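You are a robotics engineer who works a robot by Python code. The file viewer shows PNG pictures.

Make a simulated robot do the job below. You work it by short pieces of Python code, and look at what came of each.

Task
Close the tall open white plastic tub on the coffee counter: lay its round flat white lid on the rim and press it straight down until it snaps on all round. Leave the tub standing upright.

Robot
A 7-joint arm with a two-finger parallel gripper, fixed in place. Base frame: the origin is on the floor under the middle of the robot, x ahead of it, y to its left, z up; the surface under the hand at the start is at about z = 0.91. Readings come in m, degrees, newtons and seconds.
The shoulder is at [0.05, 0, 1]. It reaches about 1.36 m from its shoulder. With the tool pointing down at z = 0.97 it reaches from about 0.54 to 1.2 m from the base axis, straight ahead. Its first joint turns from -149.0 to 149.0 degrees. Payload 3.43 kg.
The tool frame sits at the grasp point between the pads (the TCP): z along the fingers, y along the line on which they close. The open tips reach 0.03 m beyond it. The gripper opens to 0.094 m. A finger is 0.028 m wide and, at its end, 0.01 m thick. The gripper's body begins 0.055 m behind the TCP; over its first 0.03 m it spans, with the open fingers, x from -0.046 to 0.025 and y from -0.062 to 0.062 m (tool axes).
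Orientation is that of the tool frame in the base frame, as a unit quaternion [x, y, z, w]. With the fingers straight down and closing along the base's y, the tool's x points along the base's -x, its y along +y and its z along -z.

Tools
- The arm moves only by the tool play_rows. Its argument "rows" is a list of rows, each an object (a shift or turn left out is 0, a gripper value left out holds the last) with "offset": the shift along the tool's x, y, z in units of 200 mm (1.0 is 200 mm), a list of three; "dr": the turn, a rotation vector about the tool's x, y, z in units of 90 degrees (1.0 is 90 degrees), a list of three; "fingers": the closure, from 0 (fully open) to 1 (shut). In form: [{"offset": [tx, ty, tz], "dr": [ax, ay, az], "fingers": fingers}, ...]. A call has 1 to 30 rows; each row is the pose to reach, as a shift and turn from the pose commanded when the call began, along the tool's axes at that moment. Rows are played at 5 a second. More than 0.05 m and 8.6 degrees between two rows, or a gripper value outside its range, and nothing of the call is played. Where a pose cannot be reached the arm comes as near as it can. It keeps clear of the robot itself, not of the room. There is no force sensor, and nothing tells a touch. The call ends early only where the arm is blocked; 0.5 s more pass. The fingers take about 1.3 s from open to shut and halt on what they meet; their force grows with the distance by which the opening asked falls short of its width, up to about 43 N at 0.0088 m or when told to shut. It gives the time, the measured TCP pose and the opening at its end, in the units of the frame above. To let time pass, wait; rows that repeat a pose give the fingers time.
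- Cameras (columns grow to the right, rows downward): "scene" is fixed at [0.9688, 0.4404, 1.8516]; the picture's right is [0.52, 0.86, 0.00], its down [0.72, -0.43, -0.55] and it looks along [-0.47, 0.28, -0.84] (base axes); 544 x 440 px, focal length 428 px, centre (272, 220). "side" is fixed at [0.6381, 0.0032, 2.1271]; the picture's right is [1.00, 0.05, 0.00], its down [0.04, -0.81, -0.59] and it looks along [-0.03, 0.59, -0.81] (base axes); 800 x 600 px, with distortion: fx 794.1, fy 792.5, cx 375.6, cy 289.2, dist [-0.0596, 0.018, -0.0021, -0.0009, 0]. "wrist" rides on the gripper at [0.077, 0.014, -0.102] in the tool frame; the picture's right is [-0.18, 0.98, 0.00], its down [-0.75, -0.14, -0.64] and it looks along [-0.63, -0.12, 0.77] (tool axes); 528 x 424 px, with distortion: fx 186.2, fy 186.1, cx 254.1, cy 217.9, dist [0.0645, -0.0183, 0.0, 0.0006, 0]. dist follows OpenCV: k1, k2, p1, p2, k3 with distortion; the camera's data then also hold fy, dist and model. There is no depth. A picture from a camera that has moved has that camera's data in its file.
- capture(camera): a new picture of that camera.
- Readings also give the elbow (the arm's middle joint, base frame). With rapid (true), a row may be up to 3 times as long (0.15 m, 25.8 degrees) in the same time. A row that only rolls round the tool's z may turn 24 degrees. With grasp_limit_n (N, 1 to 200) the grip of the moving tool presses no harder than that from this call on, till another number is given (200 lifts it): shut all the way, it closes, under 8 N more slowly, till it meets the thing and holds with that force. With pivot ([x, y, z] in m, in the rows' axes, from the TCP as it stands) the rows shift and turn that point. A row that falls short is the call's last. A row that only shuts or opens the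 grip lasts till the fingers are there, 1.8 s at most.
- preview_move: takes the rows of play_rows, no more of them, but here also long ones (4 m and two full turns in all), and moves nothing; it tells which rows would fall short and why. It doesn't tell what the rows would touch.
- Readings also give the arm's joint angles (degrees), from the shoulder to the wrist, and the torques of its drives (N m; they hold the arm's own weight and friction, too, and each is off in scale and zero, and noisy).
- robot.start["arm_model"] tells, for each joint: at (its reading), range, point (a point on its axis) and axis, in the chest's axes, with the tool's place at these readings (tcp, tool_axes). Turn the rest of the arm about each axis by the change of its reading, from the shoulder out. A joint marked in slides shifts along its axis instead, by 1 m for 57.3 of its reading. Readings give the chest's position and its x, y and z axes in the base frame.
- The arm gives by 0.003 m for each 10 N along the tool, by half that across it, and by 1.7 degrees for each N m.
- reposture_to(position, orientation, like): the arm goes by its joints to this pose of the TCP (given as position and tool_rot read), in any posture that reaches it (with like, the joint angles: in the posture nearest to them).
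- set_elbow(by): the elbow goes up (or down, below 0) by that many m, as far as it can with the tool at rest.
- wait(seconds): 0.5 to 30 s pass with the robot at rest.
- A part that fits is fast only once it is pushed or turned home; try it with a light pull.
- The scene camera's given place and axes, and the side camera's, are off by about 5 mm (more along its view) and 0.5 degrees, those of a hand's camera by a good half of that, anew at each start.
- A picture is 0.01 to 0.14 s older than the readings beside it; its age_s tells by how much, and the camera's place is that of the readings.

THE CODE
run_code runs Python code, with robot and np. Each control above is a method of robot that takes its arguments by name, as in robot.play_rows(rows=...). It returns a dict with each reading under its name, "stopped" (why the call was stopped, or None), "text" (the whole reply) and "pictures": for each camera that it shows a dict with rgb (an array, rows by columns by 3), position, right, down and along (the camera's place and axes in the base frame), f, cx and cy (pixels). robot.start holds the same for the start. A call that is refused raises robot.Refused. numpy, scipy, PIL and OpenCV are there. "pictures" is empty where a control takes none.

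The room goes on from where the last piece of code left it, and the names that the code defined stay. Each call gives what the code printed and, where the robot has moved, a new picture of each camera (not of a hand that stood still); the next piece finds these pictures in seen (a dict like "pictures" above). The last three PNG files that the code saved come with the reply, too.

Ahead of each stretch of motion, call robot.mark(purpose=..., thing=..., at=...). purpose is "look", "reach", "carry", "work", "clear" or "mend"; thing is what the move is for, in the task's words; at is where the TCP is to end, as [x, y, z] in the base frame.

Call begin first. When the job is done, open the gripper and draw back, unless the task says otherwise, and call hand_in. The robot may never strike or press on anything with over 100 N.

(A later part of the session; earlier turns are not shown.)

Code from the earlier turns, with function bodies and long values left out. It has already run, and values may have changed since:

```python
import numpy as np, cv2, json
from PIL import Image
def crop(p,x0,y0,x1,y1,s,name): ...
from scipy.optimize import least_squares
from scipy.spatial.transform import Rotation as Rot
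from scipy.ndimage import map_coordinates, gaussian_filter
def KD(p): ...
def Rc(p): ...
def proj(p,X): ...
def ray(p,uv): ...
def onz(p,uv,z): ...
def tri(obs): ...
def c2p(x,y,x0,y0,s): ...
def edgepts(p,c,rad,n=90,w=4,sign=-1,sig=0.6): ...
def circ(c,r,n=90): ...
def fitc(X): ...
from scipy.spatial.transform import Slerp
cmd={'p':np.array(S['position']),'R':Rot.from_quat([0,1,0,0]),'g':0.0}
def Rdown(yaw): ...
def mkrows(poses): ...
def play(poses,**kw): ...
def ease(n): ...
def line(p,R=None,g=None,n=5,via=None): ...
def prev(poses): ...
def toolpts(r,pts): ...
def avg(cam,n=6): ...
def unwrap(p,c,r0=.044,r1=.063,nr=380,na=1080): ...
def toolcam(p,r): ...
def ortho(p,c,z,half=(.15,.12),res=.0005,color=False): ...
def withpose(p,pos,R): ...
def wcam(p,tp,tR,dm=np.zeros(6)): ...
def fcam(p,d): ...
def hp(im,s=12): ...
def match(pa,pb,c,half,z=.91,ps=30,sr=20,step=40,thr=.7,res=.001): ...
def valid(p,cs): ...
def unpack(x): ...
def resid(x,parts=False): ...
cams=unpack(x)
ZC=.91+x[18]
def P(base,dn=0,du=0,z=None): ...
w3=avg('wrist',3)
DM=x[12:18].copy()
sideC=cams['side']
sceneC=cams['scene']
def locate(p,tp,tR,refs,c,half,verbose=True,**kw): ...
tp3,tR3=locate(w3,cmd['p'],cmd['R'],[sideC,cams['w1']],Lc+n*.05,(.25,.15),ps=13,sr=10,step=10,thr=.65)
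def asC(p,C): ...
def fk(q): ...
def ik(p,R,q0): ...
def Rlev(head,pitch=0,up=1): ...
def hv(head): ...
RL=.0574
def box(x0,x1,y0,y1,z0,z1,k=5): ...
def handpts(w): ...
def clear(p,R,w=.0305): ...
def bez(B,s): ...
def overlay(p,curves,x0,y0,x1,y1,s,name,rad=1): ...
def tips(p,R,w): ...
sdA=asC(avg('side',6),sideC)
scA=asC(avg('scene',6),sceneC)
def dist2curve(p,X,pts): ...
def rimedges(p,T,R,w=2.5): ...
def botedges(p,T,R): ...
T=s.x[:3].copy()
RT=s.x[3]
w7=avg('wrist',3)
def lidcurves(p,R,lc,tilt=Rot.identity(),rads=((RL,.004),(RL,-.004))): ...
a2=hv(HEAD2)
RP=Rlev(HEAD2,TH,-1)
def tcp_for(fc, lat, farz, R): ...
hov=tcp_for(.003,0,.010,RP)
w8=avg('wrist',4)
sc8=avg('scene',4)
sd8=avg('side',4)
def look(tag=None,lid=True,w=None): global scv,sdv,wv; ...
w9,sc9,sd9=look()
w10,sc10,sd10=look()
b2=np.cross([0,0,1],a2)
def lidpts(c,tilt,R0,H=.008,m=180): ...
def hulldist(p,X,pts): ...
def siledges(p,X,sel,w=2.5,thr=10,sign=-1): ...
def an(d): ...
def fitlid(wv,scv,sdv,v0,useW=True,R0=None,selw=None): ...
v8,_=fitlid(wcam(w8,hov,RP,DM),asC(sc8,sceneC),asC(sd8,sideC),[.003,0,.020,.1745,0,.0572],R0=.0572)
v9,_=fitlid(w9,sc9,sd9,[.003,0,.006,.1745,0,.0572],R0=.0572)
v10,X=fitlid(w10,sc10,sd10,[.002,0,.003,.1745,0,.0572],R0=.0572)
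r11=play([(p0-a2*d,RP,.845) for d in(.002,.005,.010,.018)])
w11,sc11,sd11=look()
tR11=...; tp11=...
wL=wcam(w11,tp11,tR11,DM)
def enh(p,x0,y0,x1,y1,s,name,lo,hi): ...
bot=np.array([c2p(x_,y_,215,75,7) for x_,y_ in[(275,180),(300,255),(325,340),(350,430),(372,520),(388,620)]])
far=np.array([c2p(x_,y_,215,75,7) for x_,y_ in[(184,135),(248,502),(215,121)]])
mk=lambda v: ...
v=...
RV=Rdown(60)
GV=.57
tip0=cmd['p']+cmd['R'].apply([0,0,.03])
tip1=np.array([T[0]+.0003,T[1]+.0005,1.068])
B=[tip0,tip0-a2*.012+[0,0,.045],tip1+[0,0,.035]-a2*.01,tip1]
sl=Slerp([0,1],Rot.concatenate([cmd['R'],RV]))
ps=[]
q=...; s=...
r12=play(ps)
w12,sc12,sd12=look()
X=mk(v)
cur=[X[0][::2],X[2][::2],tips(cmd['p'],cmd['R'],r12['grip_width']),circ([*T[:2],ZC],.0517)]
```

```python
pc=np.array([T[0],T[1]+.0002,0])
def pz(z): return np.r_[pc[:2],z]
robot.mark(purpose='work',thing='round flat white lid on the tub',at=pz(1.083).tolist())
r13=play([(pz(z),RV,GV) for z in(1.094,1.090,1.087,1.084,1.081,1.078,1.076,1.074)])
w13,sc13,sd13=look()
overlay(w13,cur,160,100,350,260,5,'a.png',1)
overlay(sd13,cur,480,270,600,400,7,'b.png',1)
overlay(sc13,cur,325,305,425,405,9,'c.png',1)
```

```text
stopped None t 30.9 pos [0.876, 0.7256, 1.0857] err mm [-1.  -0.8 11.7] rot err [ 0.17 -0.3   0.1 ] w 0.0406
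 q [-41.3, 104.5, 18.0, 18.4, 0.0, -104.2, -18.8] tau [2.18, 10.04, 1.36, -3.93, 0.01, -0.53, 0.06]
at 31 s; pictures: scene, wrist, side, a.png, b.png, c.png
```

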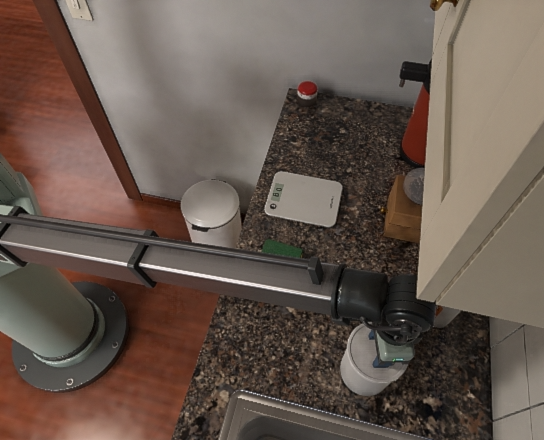

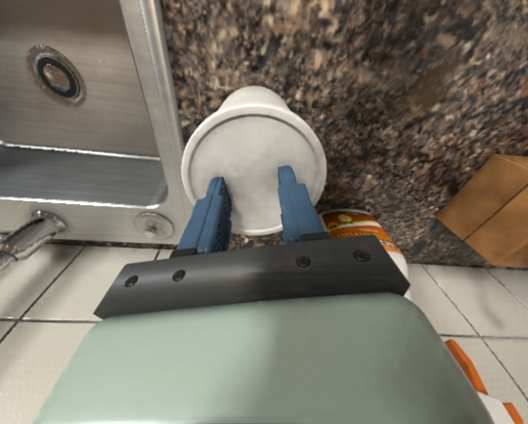

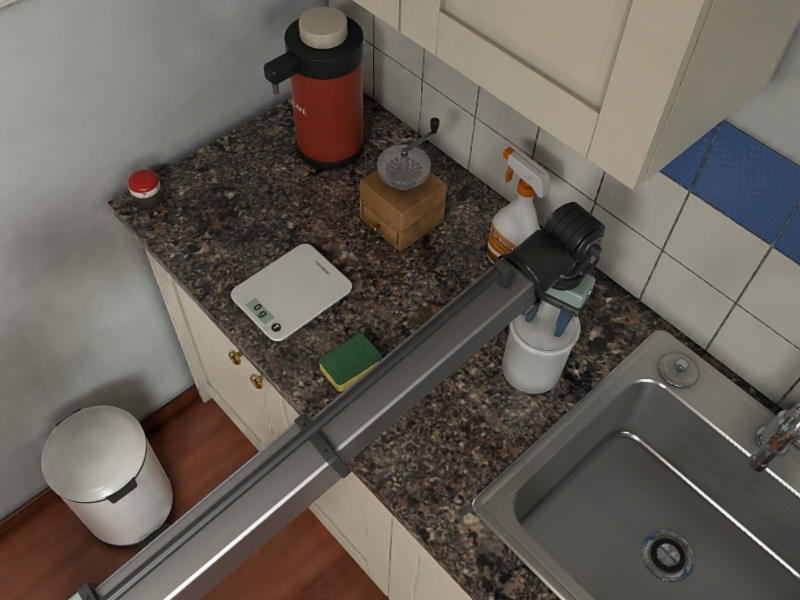

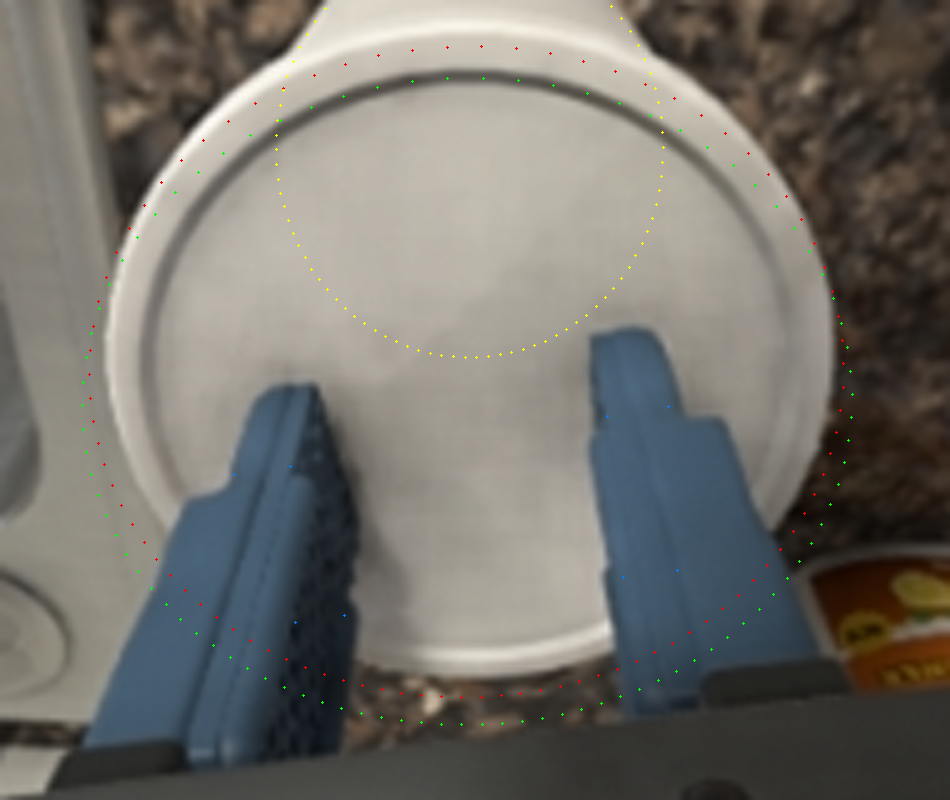

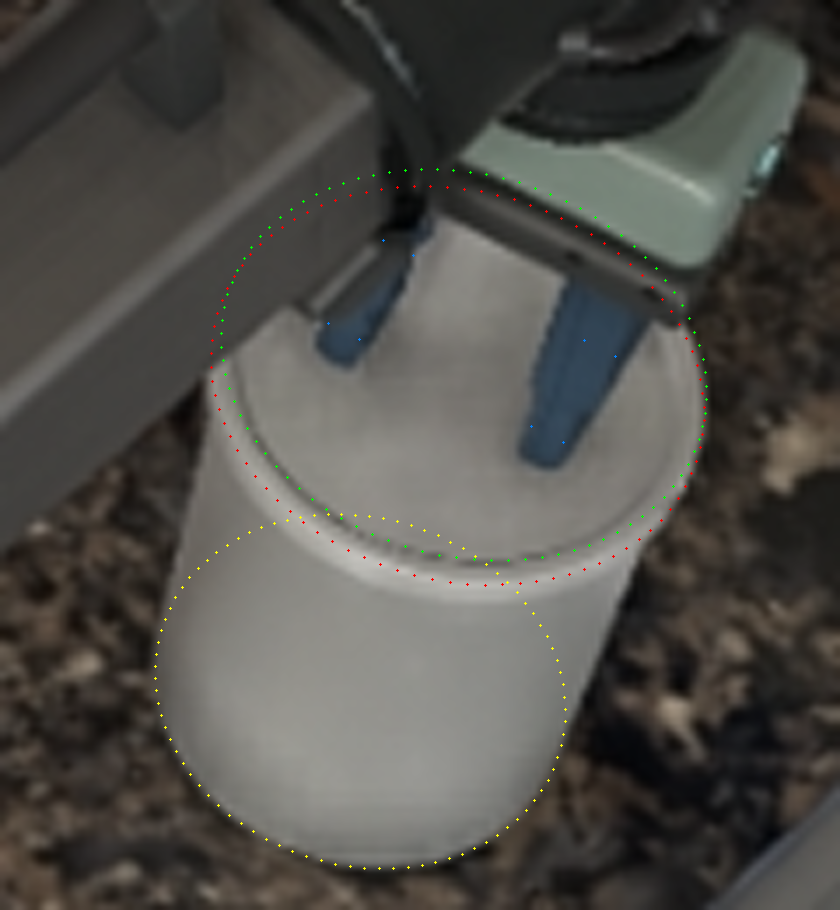

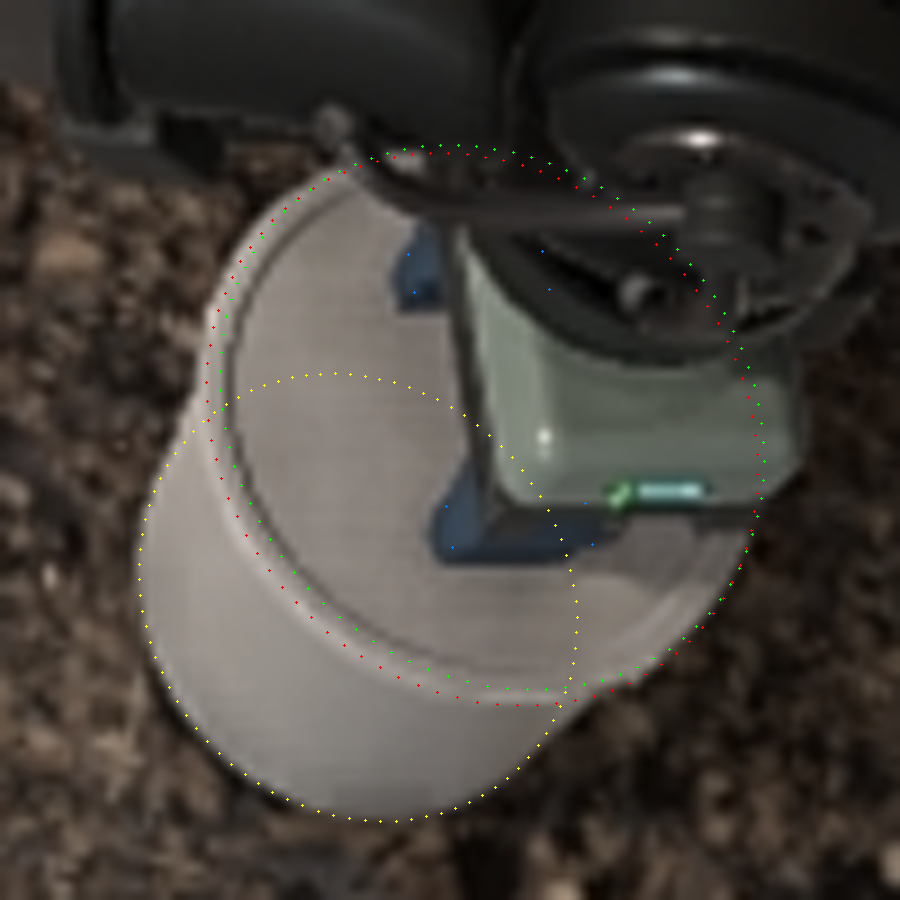

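```python
def ringpts(p,c,tilt,sel,r=.0515,h=.007,w=2.0):
    t=np.linspace(0,2*np.pi,120,endpoint=False); Rr=Rot.from_rotvec(b2*tilt[0]+a2*tilt[1])
    X=c+Rr.apply(np.c_[r*np.cos(t),r*np.sin(t),np.full(120,h)]); q=proj(p,X); cc=q.mean(0)
    g=gaussian_filter(p['flt'].mean(2),.4); out=[]; ts=np.arange(-w,w,.05)
    for q_,tt in zip(q,np.degrees(t)):
        if not sel(tt): continue
        d=(q_-cc)/np.linalg.norm(q_-cc); pts=q_+ts[:,None]*d; vv=map_coordinates(g,[pts[:,1],pts[:,0]],order=3); i=vv.argmin()
        if 3<i<len(ts)-4 and min(vv[:i].max(),vv[i:].max())-vv[i]>2: out.append(pts[i])
    return np.array(out).reshape(-1,2)
def ring3(v,r,h=.007):
    t=np.linspace(0,2*np.pi,720,endpoint=False); Rr=Rot.from_rotvec(b2*v[3]+a2*v[4])
    return T+a2*v[0]+b2*v[1]+[0,0,v[2]]+Rr.apply(np.c_[r*np.cos(t),r*np.sin(t),np.full(720,h)])
def locw(w,r,verbose=True):
    return locate(w,np.array(r['position']),cmd['R'],[sideC,sceneC],np.array([.77,.74]),(.2,.2),ps=18,sr=10,step=14,thr=.6,verbose=verbose)
def fit2(w,sc,sd,r,v0):
    tp,tR=locw(w,r); wl=wcam(w,tp,tR,DM); print('tcp',tp.round(4))
    v=np.array(v0,float)
    for it in range(3):
        c=T+a2*v[0]+b2*v[1]+[0,0,v[2]]; X=mk(v)
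        Er=[(sd,ringpts(sd,c,v[3:5],lambda t:190<t<290)),(sc,ringpts(sc,c,v[3:5],lambda t:150<t<290)),(wl,ringpts(wl,c,v[3:5],lambda t:170<t<350,w=3))]
        Es=[(sd,siledges(sd,X,lambda q,d:an(d)<5 or an(d)>330)),(sc,siledges(sc,X,lambda q,d:(115<an(d)<160) or 295<an(d)<335)),(wl,siledges(wl,X,lambda q,d:(an(d)<55 or an(d)>335) or (255<an(d)<290 and 236<q[0]<275) or (125<an(d)<200),w=3,thr=6))]
        f=lambda v:np.concatenate([dist2curve(p,ring3(v,v[5]),e)*4 for p,e in Er if len(e)]+[hulldist(p,mk(v),e)*4 for p,e in Es if len(e)])
        s=least_squares(f,v,loss='soft_l1',x_scale=[.001,.001,.001,.01,.01,.001]); v=s.x
    print('fwd,left,z',(v[:3]*1e3).round(1),'pitch,roll',np.degrees(v[3:5]).round(1),'ring',(v[5]*1e3).round(1),[len(e) for _,e in Er+Es],s.fun.std().round(2))
    return v,wl
v12,wl12=fit2(w12,sc12,sd12,r12,[.0003,.0008,-.0016,.028,-.038,.0515])
v13,wl13=fit2(w13,sc13,sd13,r13,[0,0,-.005,0,0,.0515])
X=mk(v13); cur=[X[0][::2],X[2][::2],ring3(v13,v13[5])[::8]]
overlay(wl13,cur,160,90,350,250,5,'a.png',1)
overlay(sd13,cur,480,270,600,400,7,'b.png',1)
```

```text
309 dp mm [-0.2  0.1  0.4] dr deg [-0.02 -0.06  0.09] rms 0.3 [0.2 0.2 0.2 0.8 0.9 0.2]
tcp [0.8779 0.7264 1.0999]
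fwd,left,z [-0.   0.5 -0.8] pitch,roll [ 2.4 -2.1] ring 51.0 [32, 42, 57, 11, 27, 139] 1.15
308 dp mm [ 0.4  0.4 -0.4] dr deg [ 0.23 -0.24  0.07] rms 0.34 [0.1 0.1 0.2 0.7 0.8 0.2]
tcp [0.8764 0.726  1.0853]
fwd,left,z [-1.3  0.2 -4. ] pitch,roll [-0.3  0.2] ring 51.0 [33, 42, 56, 11, 28, 143] 0.82
at 31 s; pictures: a.png, b.png
```

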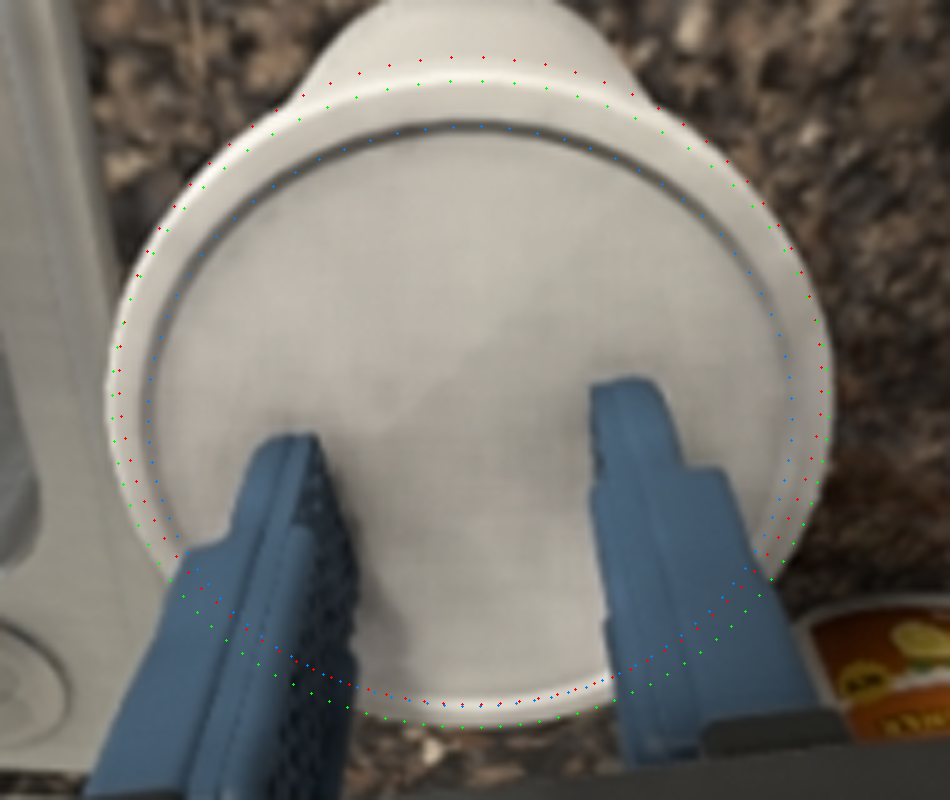

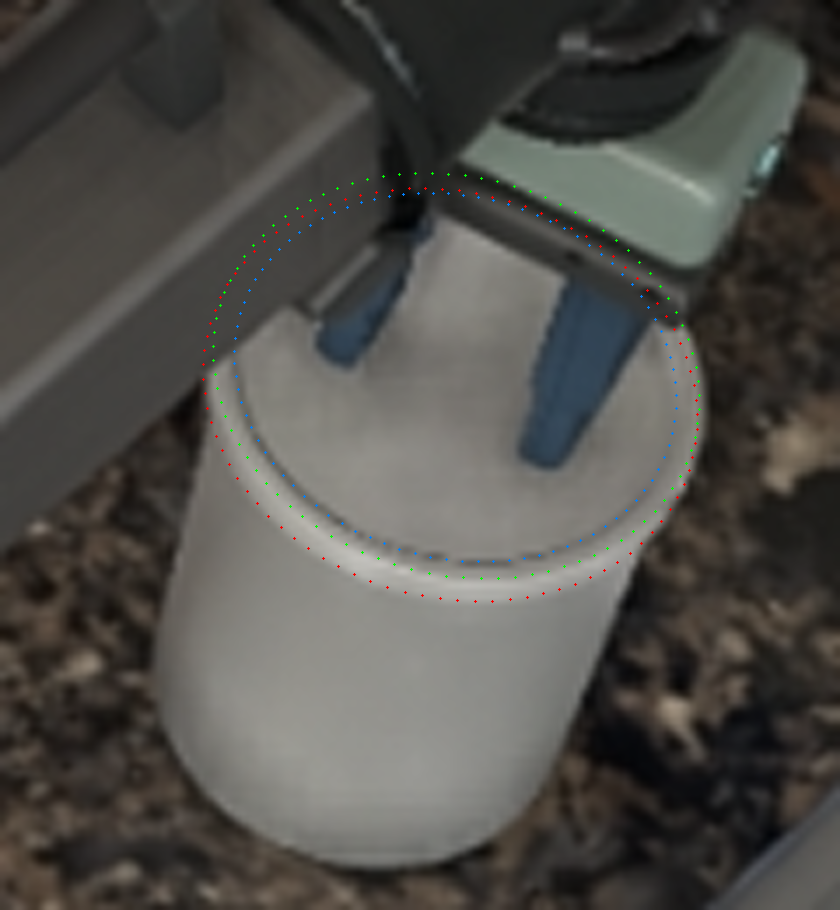

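```python
robot.mark(purpose='work',thing='round flat white lid on the tub',at=pz(1.084).tolist())
r14=play([(pz(z),RV,GV) for z in(1.072,1.070,1.068,1.0665)])
w14,sc14,sd14=look()
v14,wl14=fit2(w14,sc14,sd14,r14,v13)
X=mk(v13); cur=[X[0][::2],X[2][::2],ring3(v13,v13[5])[::8],circ([*T[:2],ZC],.0517)]
overlay(wl14,cur,160,70,350,250,5,'a.png',1)
overlay(sd14,cur,480,270,600,400,7,'b.png',1)
```

```text
stopped None t 31.9 pos [0.8759, 0.7257, 1.0855] err mm [-1.1 -0.7 19. ] rot err [ 0.17 -0.3   0.1 ] w 0.0406
 q [-41.3, 104.5, 18.0, 18.4, -0.1, -104.2, -18.7] tau [1.28, -3.9, -0.55, -5.35, 0.21, -0.14, 0.04]
306 dp mm [ 0.4  0.4 -0.4] dr deg [ 0.18 -0.28  0.07] rms 0.32 [0.2 0.1 0.2 0.7 0.9 0.2]
tcp [0.8763 0.7261 1.0851]
fwd,left,z [-1.4  0.3 -4.1] pitch,roll [-0.3  0.2] ring 50.9 [33, 42, 56, 11, 28, 143] 0.81
at 32 s; pictures: scene, wrist, side, a.png, b.png
```

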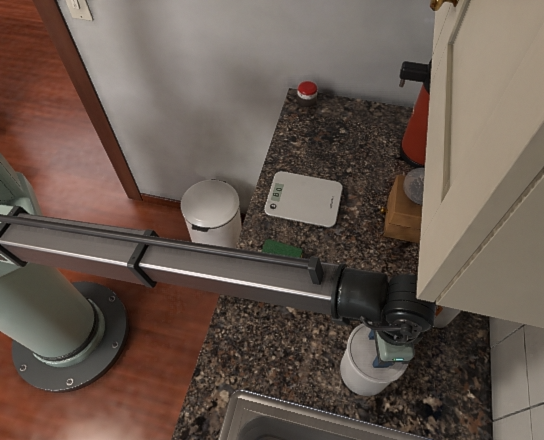

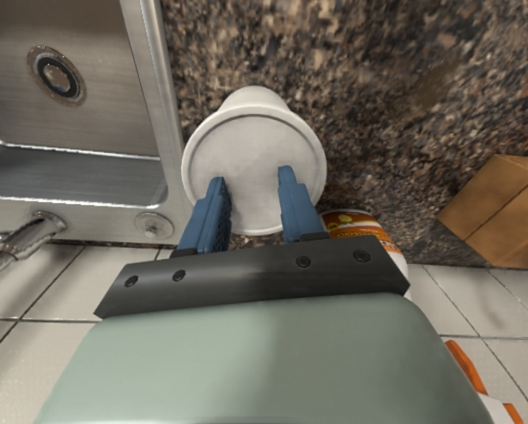

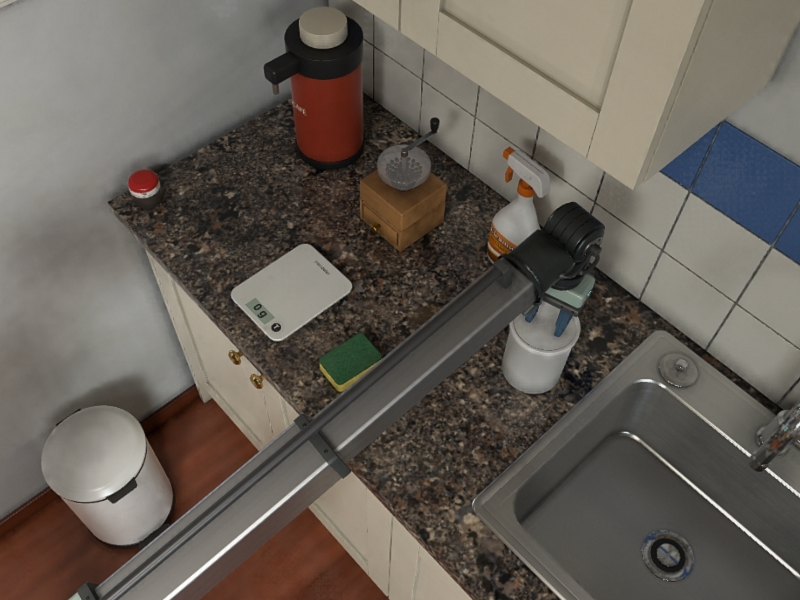

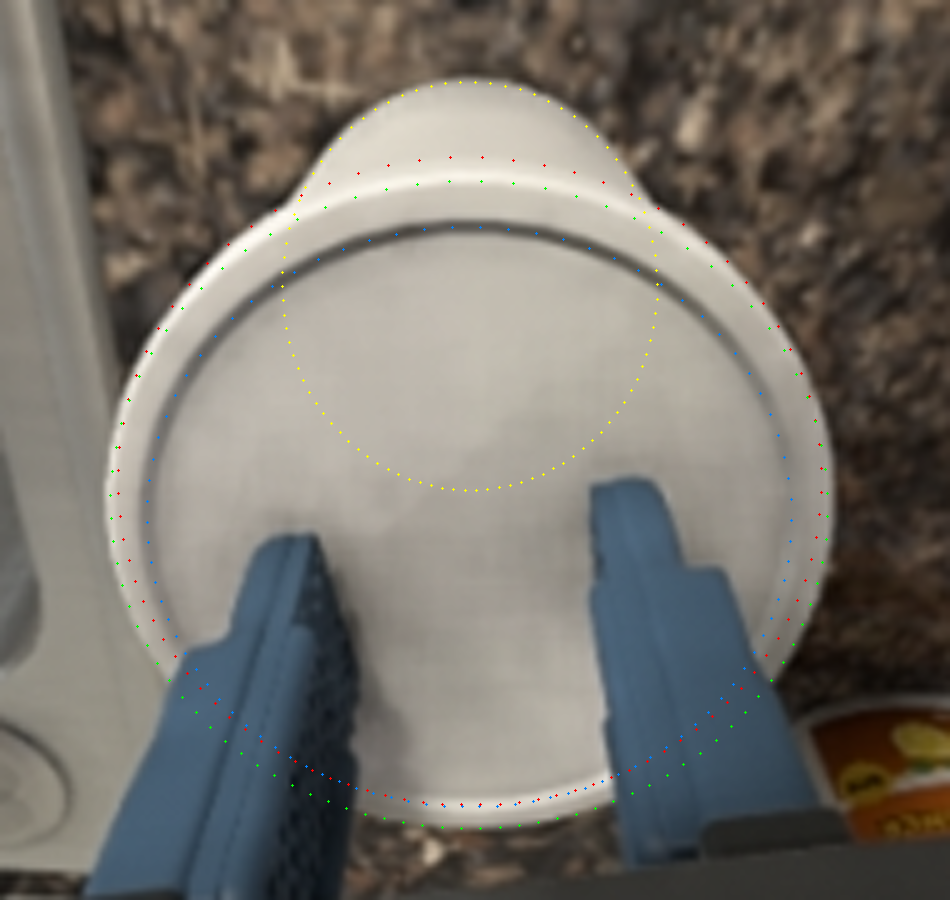

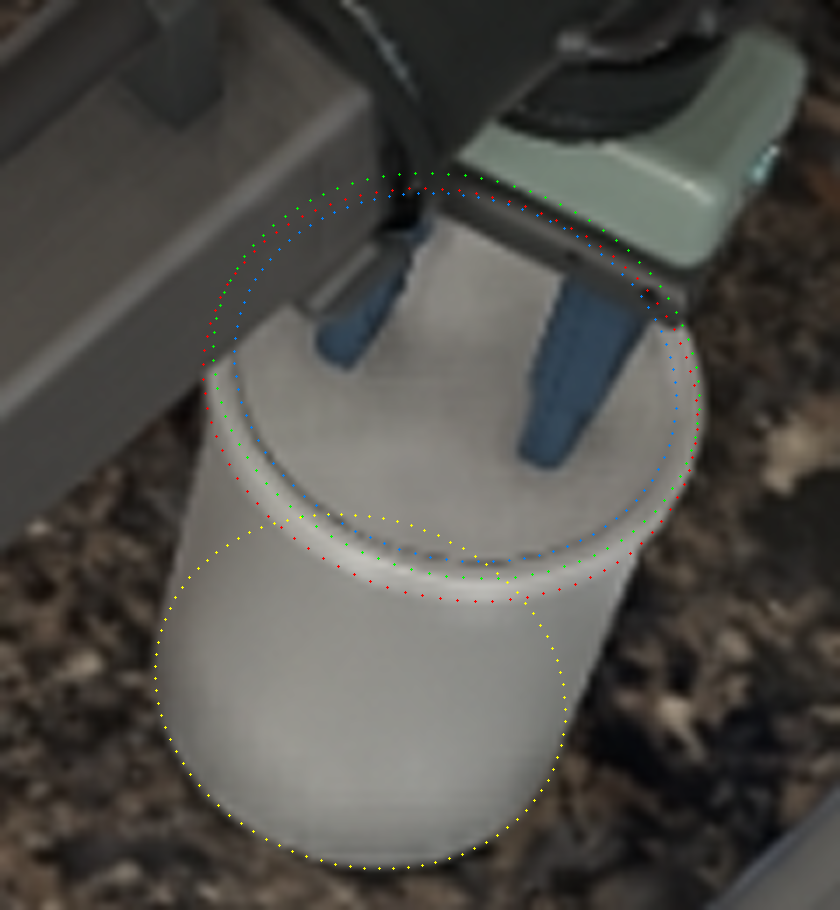

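```python
robot.mark(purpose='work',thing='round flat white lid on the tub',at=pz(1.084).tolist())
r15=play([(pz(z),RV,GV) for z in(1.064,1.0615,1.059,1.0575)])
w15,sc15,sd15=look()
v15,wl15=fit2(w15,sc15,sd15,r15,v14)
overlay(wl15,cur,160,70,350,250,5,'a.png',1)
overlay(sd15,cur,480,270,600,400,7,'b.png',1)
```

```text
stopped stopped in row 4: the arm was blocked; the commanded pose is now the measured one t 33.2 pos [0.8784, 0.7283, 1.0861] err mm [ 1.4  1.9 28.6] rot err [ 0.27 -0.24  0.  ] w 0.0406
 q [-41.3, 104.5, 18.1, 18.4, 0.0, -104.1, -18.7] tau [1.14, 22.8, 5.0, -0.3, 0.07, -0.2, 0.07]
294 dp mm [-0.1 -1.  -0.1] dr deg [ 0.34 -0.28  0.06] rms 0.28 [0.2 0.1 0.2 0.7 0.9 0.2]
tcp [0.8783 0.7273 1.086 ]
fwd,left,z [ 0.6  0.6 -3.4] pitch,roll [-0.5  0.2] ring 51.0 [33, 41, 56, 11, 27, 145] 0.96
at 33 s; pictures: scene, wrist, side, a.png, b.png
```

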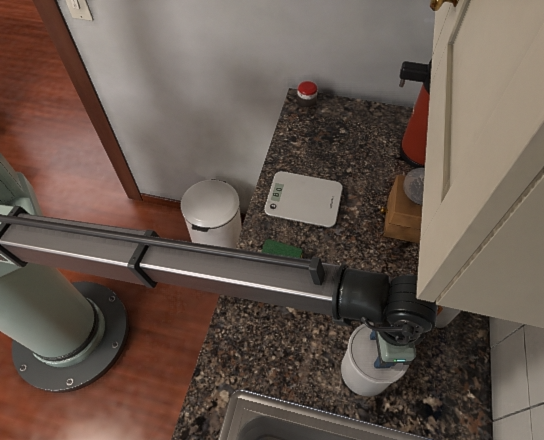

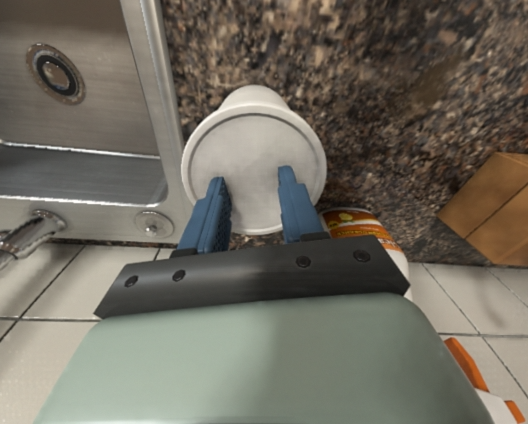

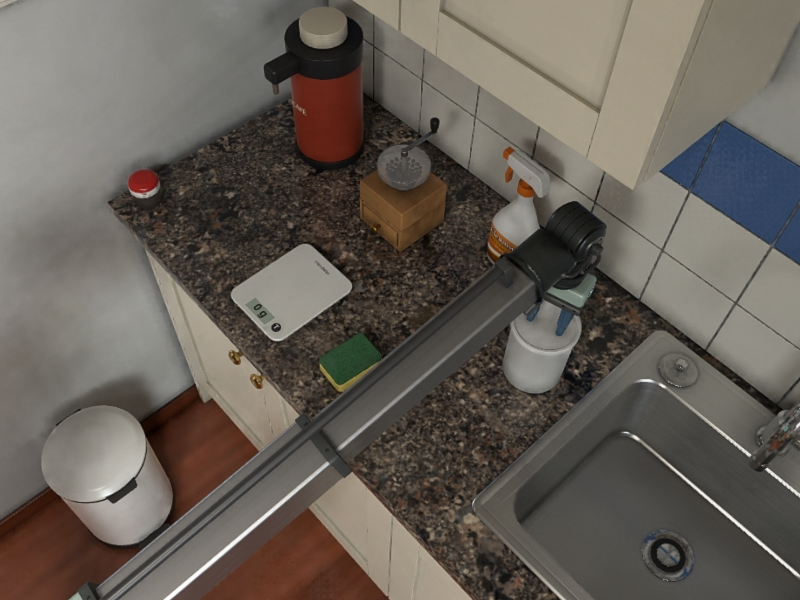

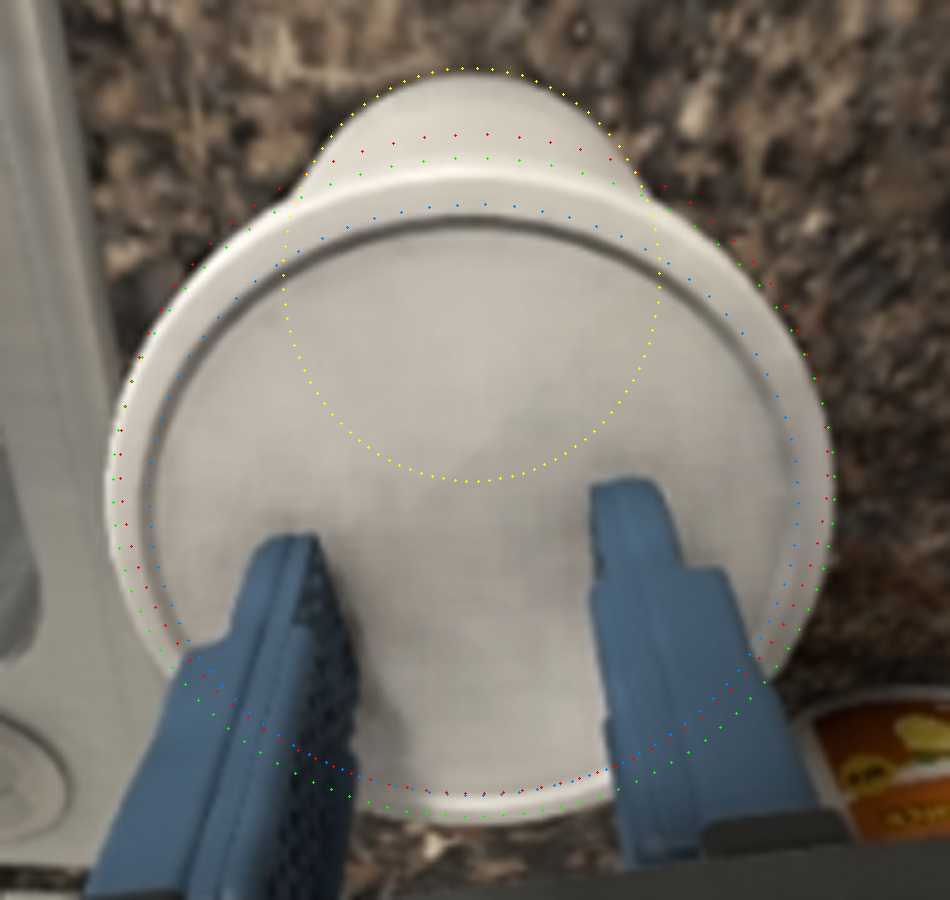

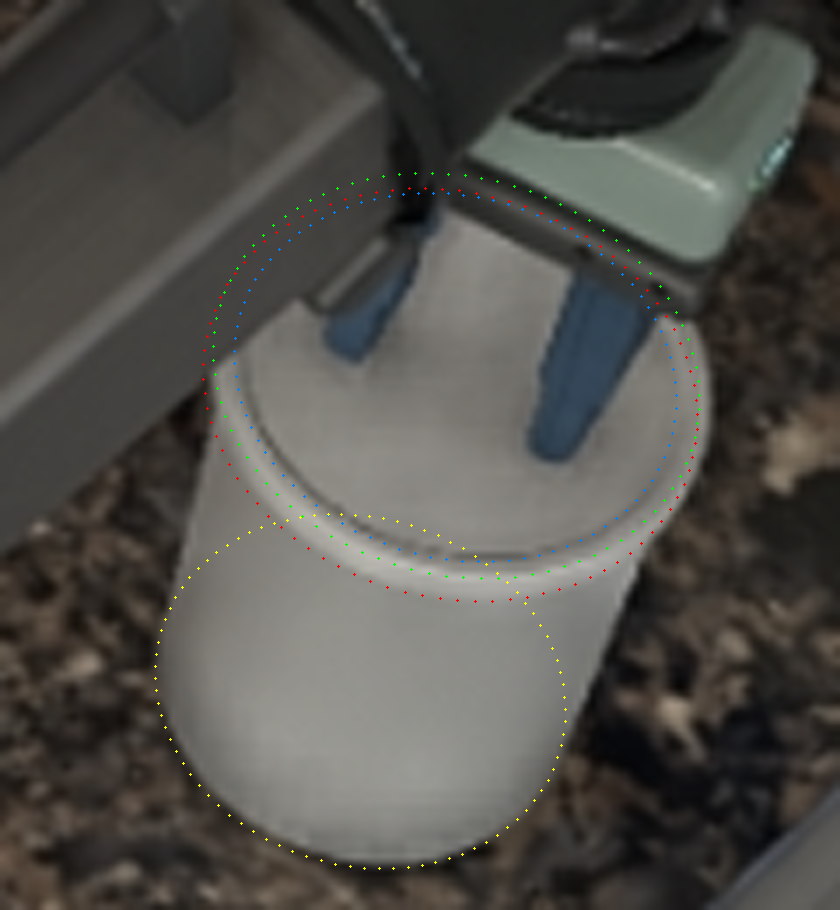

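```python
cmd['p']=np.array(r15['position']); cmd['R']=Rot.from_quat(r15['tool_rot'])
# 1. lid geometry from the views where it lay on the counter
for p in (cams['w1'],cams['w2'],sideC,sceneC):
    if 'flt' not in p: p['flt']=p['rgb'].astype(float)
w3c=wcam(w3,tp3,tR3,DM)
c0=np.array([.6373,.5925,ZC])
def ringG(c,tilt,r,h):
    t=np.linspace(0,2*np.pi,720,endpoint=False); Rr=Rot.from_rotvec(b2*tilt[0]+a2*tilt[1])
    return c+Rr.apply(np.c_[r*np.cos(t),r*np.sin(t),np.full(720,h)])
Er=[(cams['w1'],ringpts(cams['w1'],c0,[0,0],lambda t:200<t<350,w=3)),(cams['w2'],ringpts(cams['w2'],c0,[0,0],lambda t:200<t<350,w=3)),(sideC,ringpts(sideC,c0,[0,0],lambda t:190<t<290)),(sceneC,ringpts(sceneC,c0,[0,0],lambda t:180<t<300))]
X=lidpts(c0,[0,0],.0573)
Es=[(cams['w1'],siledges(cams['w1'],X,lambda q,d:not(195<q[0]<242 and q[1]>175),w=3,thr=25)),(cams['w2'],siledges(cams['w2'],X,lambda q,d:(60<an(d)<250) and not(180<q[0]<242 and q[1]>175),w=3,thr=25)),(w3c,siledges(w3c,X,lambda q,d:8<q[1]<200 and 50<q[0]<400,w=4,thr=25)),(sideC,siledges(sideC,X,lambda q,d:True)),(sceneC,siledges(sceneC,X,lambda q,d:True))]
f=lambda g:np.concatenate([dist2curve(p,ringG(np.r_[g[:2],ZC],[0,0],g[4],g[5]),e)*4 for p,e in Er]+[hulldist(p,lidpts(np.r_[g[:2],ZC],[0,0],g[2],g[3]),e)*4 for p,e in Es])
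s=least_squares(f,[*c0[:2],.0573,.008,.051,.007],loss='soft_l1',x_scale=.001); G=s.x
print('centre,R,H,ring r,h',(G*1e3).round(2),s.fun.std().round(2),[len(e) for _,e in Er+Es])
# thickness from the edge-on views
crop(w7,225,85,275,185,9,'a.png')
enh(w10,225,80,305,180,9,'b.png',40,240)
enh(wcam(w8,hov,RP,DM),255,75,335,220,6,'c.png',120,240)
```

```text
centre,R,H,ring r,h [637.28 592.82  56.85  10.3   50.91   8.33] 1.75 [50, 50, 33, 40, 182, 140, 286, 140, 103]
at 33 s; pictures: a.png, b.png, c.png
```

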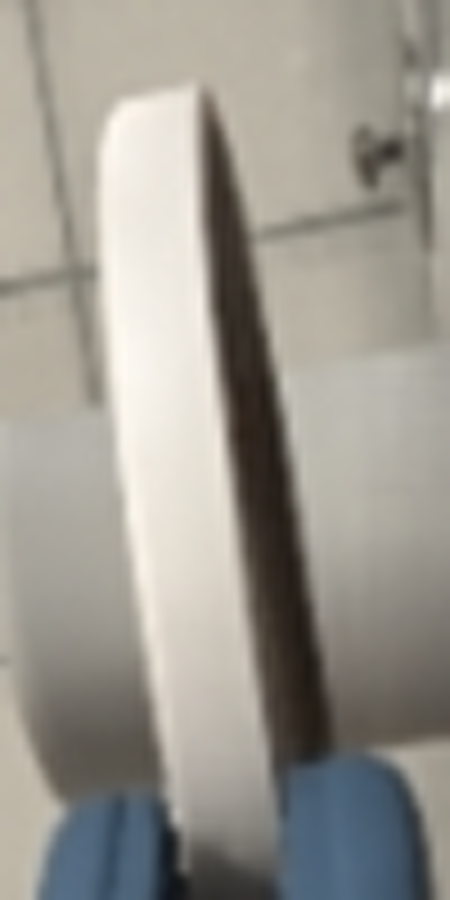

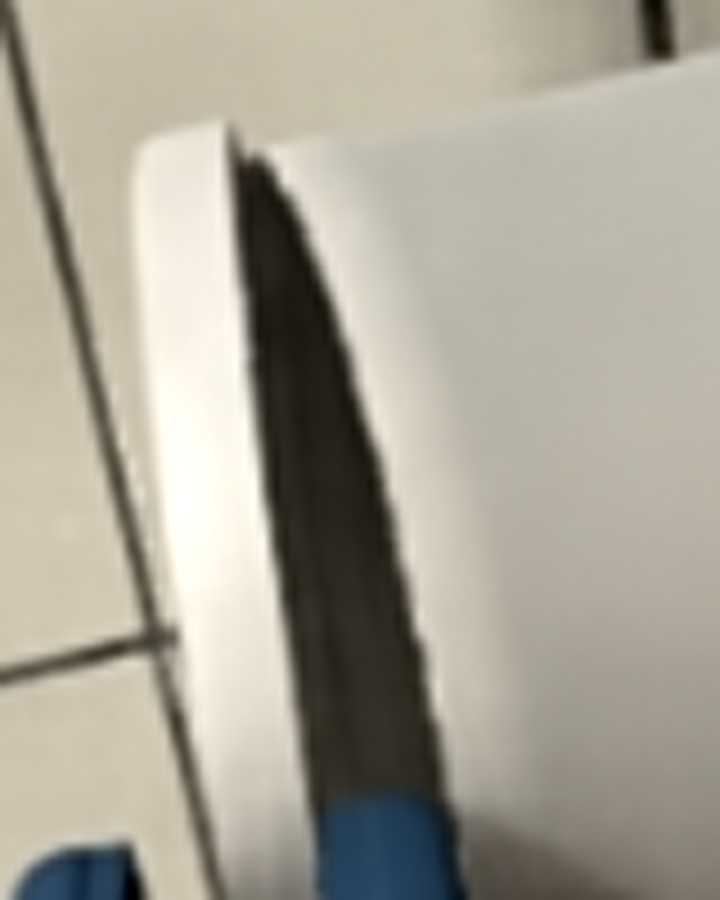

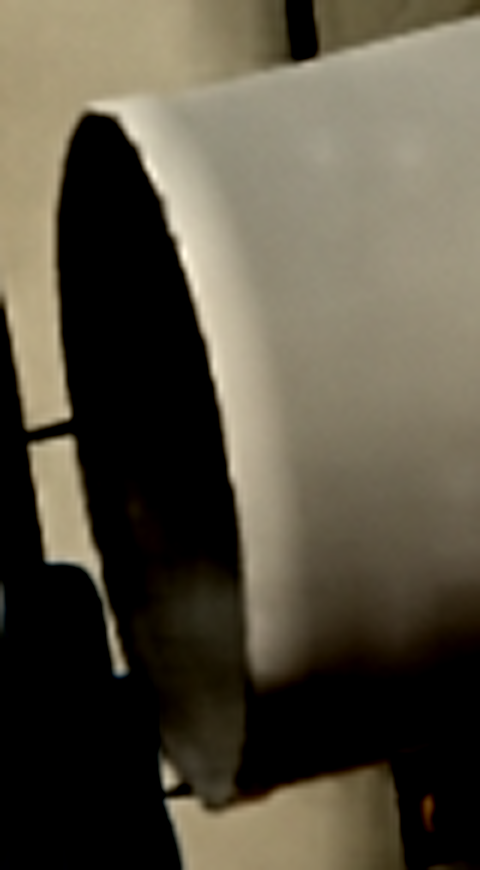

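```python
HH=.0095; RR=.0570
mk=lambda v:lidpts(T+a2*v[0]+b2*v[1]+[0,0,v[2]],v[3:5],RR,HH)
def fit3(name,sc,sd,v0,wl=None,kind=None,free=True):
    v=np.array(v0[:5],float)
    for it in range(3):
        c=T+a2*v[0]+b2*v[1]+[0,0,v[2]]; X=mk(v)
        Er=[(sd,ringpts(sd,c,v[3:5],lambda t:(220 if kind=='edge' else 190)<t<290,r=.051,h=.008)),(sc,ringpts(sc,c,v[3:5],lambda t:(225 if kind=='edge' else 170)<t<290,r=.051,h=.008))]
        if kind=='top':
            Er.append((wl,ringpts(wl,c,v[3:5],lambda t:170<t<350,w=3,r=.051,h=.008)))
            Es=[(sd,siledges(sd,X,lambda q,d:an(d)<5 or an(d)>330)),(sc,siledges(sc,X,lambda q,d:(115<an(d)<160) or 295<an(d)<335)),(wl,siledges(wl,X,lambda q,d:(an(d)<55 or an(d)>335) or (255<an(d)<290 and 236<q[0]<275) or (125<an(d)<200),w=3,thr=6))]
        else:
            Es=[(sd,siledges(sd,X,lambda q,d:an(d)<165 or an(d)>335)),(sc,siledges(sc,X,lambda q,d:an(d)<105 or an(d)>290))]
            if wl is not None and wl[1] is not None: Es.append(wl)
        f=lambda v:np.concatenate([dist2curve(p,ringG(T+a2*v[0]+b2*v[1]+[0,0,v[2]],v[3:5],.051,.008),e)*4 for p,e in Er if len(e)]+[hulldist(p,mk(v),e)*4 for p,e in Es if len(e)])
        s=least_squares(f,v,loss='soft_l1',x_scale=[.001,.001,.001,.01,.01]); v=s.x
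    tl=np.hypot(v[3],v[4])
    print(name,'fwd,left,z',(v[:3]*1e3).round(1),'pitch,roll',np.degrees(v[3:5]).round(1),'low/high at rim',round((v[2]-tl*.054)*1e3,1),round((v[2]+tl*.054)*1e3,1),s.fun.std().round(2))
    return v
fit3('8 ',asC(sc8,sceneC),asC(sd8,sideC),v8,kind='edge'); fit3('9 ',sc9,sd9,v9,kind='edge'); fit3('10',sc10,sd10,v10,kind='edge')
v11=fit3('11',sc11,sd11,[0,.0005,-.002,.035,-.035],kind='edge'); fit3('11w',sc11,sd11,v11,(wL,bot),kind='edge')
for nm,a_,b_,c_,d_ in(('12',sc12,sd12,v12,wl12),('13',sc13,sd13,v13,wl13),('14',sc14,sd14,v14,wl14),('15',sc15,sd15,v15,wl15)): fit3(nm,a_,b_,c_,d_,'top')
```

```text
8  fwd,left,z [ 3.1  0.9 20.4] pitch,roll [10.7 -0.3] low/high at rim 10.3 30.4 1.23
9  fwd,left,z [2.1 1.2 6.8] pitch,roll [10.7 -0.2] low/high at rim -3.2 16.8 0.86
10 fwd,left,z [1.5 0.8 3.2] pitch,roll [10. -0.] low/high at rim -6.2 12.6 0.59
11 fwd,left,z [ 0.4  0.5 -2.4] pitch,roll [ 2.9 -1.6] low/high at rim -5.6 0.8 0.52
11w fwd,left,z [ 0.4  0.5 -2.4] pitch,roll [ 2.7 -1.8] low/high at rim -5.5 0.7 0.67
12 fwd,left,z [-0.2  0.4 -1.6] pitch,roll [ 2.7 -2.2] low/high at rim -4.9 1.7 1.23
13 fwd,left,z [-1.5  0.1 -4.9] pitch,roll [0.  0.1] low/high at rim -4.9 -4.8 0.94
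14 fwd,left,z [-1.5  0.3 -5. ] pitch,roll [0.1 0.1] low/high at rim -5.1 -4.9 0.91
15 fwd,left,z [ 0.4  0.5 -4.3] pitch,roll [-0.2  0. ] low/high at rim -4.4 -4.1 1.06
at 33 s; pictures: none, as the robot has not moved
```

```python
def tubX(v):
    return [circ([T[0]+(a2*v[0]+b2*v[1])[0],T[1]+(a2*v[0]+b2*v[1])[1],ZC+.001],.0517,180),circ([T[0]+(a2*v[2]+b2*v[3])[0],T[1]+(a2*v[2]+b2*v[3])[1],T[2]-.01],.0545,180)]
def fittub(name,sc,sd):
    v=np.zeros(4); X=tubX(v)
    Es=[(sd,siledges(sd,X,lambda q,d:(150<an(d)<345) and q[1]>(345 if q[0]<520 else 354),w=2.5)),(sc,siledges(sc,X,lambda q,d:(140<an(d)<325) and q[1]>(356 if q[0]<360 else 386),w=2.5))]
    f=lambda v:np.concatenate([hulldist(p,tubX(v),e)*4 for p,e in Es])
    s=least_squares(f,v,loss='soft_l1',x_scale=.001); print(name,'base',(s.x[:2]*1e3).round(2),'top',(s.x[2:]*1e3).round(2),[len(e) for _,e in Es],s.fun.std().round(2),(np.sqrt(np.diag(np.linalg.inv(s.jac.T@s.jac)))*1e3).round(2))
for nm,a_,b_ in(('open',scA,sdA),('9',sc9,sd9),('10',sc10,sd10),('11',sc11,sd11),('12',sc12,sd12),('13',sc13,sd13),('14',sc14,sd14),('15',sc15,sd15)): fittub(nm,a_,b_)
def diffim(p,q,box,s):
    x0,y0,x1,y1=box; A=p['flt'][y0:y1,x0:x1].mean(2);B_=q['flt'][y0:y1,x0:x1].mean(2); B_=B_*np.median(A)/np.median(B_)
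    return cv2.resize(np.clip(128+2*(B_-A),0,255).astype(np.uint8),None,fx=s,fy=s,interpolation=cv2.INTER_CUBIC)
Image.fromarray(np.hstack([diffim(sd12,sd14,(490,285,595,400),5),diffim(sd14,sd15,(490,285,595,400),5)])).save('a.png')
Image.fromarray(np.hstack([diffim(sc12,sc14,(330,312,420,402),6),diffim(sc14,sc15,(330,312,420,402),6)])).save('b.png')
```

```text
open base [0.01 0.06] top [2.28 3.87] [84, 51] 1.25 [0.08 0.08 1.86 2.08]
9 base [0.   0.06] top [2.31 3.92] [84, 51] 1.26 [0.08 0.08 1.86 2.08]
10 base [-0.    0.06] top [2.28 3.87] [84, 51] 1.14 [0.08 0.08 1.86 2.07]
11 base [-0.01  0.06] top [2.49 4.1 ] [83, 51] 0.97 [0.08 0.07 1.91 2.13]
12 base [0.01 0.05] top [2.46 4.11] [84, 51] 1.18 [0.08 0.07 1.86 2.08]
13 base [-0.63 -0.1 ] top [1.54 3.52] [84, 51] 1.21 [0.08 0.08 1.88 2.09]
14 base [-0.75 -0.11] top [2.14 4.68] [83, 51] 0.94 [0.08 0.07 1.66 1.88]
15 base [1.05 0.47] top [4.17 5.09] [84, 51] 1.15 [0.09 0.08 1.82 2.04]
at 33 s; pictures: a.png, b.png
```

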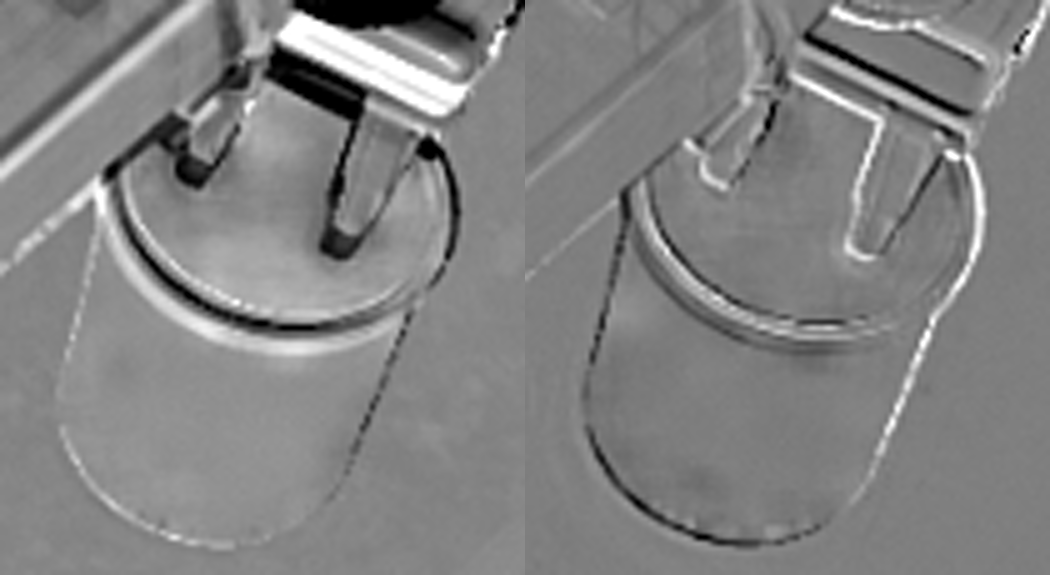

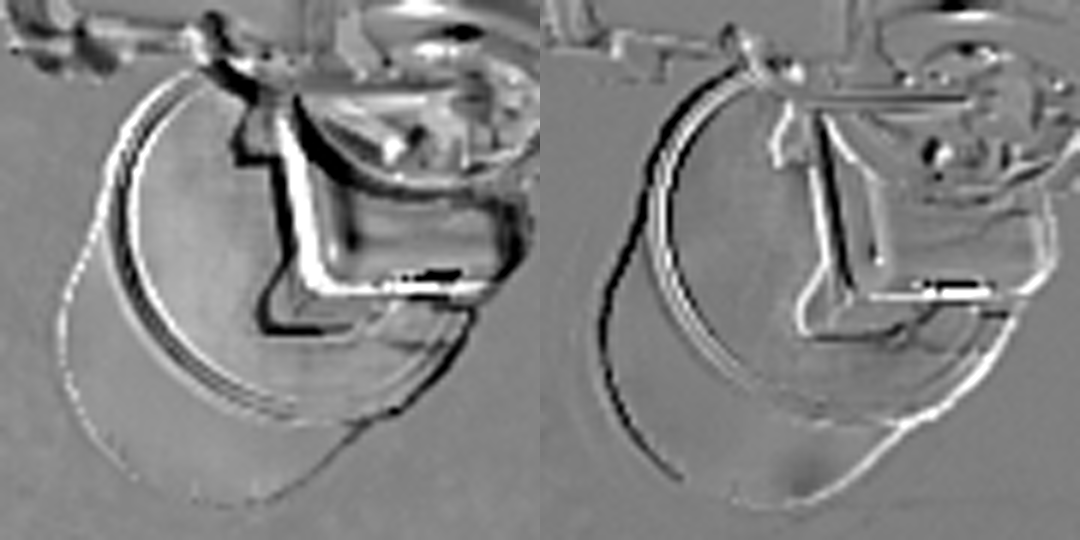

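```python
cmd['p']=tp15=np.array([.8783,.7275,1.0855]); cmd['R']=Rot.from_rotvec(np.radians([.4,-.4,.05]))*RV
tgt=cmd['p']+[0,0,.016]
robot.mark(purpose='clear',thing='round flat white lid on the tub',at=tgt.tolist())
r16=play(line(tgt,RV,n=3))
w16,sc16,sd16=look()
tp16,tR16=locw(w16,r16); wl16=wcam(w16,tp16,tR16,DM); print(tp16,np.degrees((tR16*RV.inv()).as_rotvec()))
v16=fit3('16',sc16,sd16,v15,wl16,'top'); fittub('16',sc16,sd16)
Image.fromarray(np.hstack([diffim(sd15,sd16,(490,285,595,400),5),diffim(sd12,sd16,(490,285,595,400),5)])).save('a.png')
```

```text
stopped None t 34.2 pos [0.8774, 0.7265, 1.0984] err mm [-0.9 -1.  -3.1] rot err [-0.2  -0.11  0.  ] w 0.0406
 q [-41.3, 105.1, 18.2, 18.5, -0.1, -105.2, -18.8] tau [1.53, 31.34, 10.88, 4.54, 0.11, 0.08, 0.08]
309 dp mm [ 0.5  0.3 -0.5] dr deg [-0.1  -0.03  0.05] rms 0.32 [0.2 0.2 0.2 0.8 0.9 0.2]
[0.87788214 0.72680301 1.09786542] [-0.09673227 -0.03427131  0.05451503]
16 fwd,left,z [-0.4  0.  -4.3] pitch,roll [ 0.1 -0.2] low/high at rim -4.5 -4.0 0.86
16 base [ 0.14 -0.01] top [2.55 3.56] [84, 51] 1.17 [0.08 0.08 1.52 1.73]
at 34 s; pictures: scene, wrist, side, a.png
```

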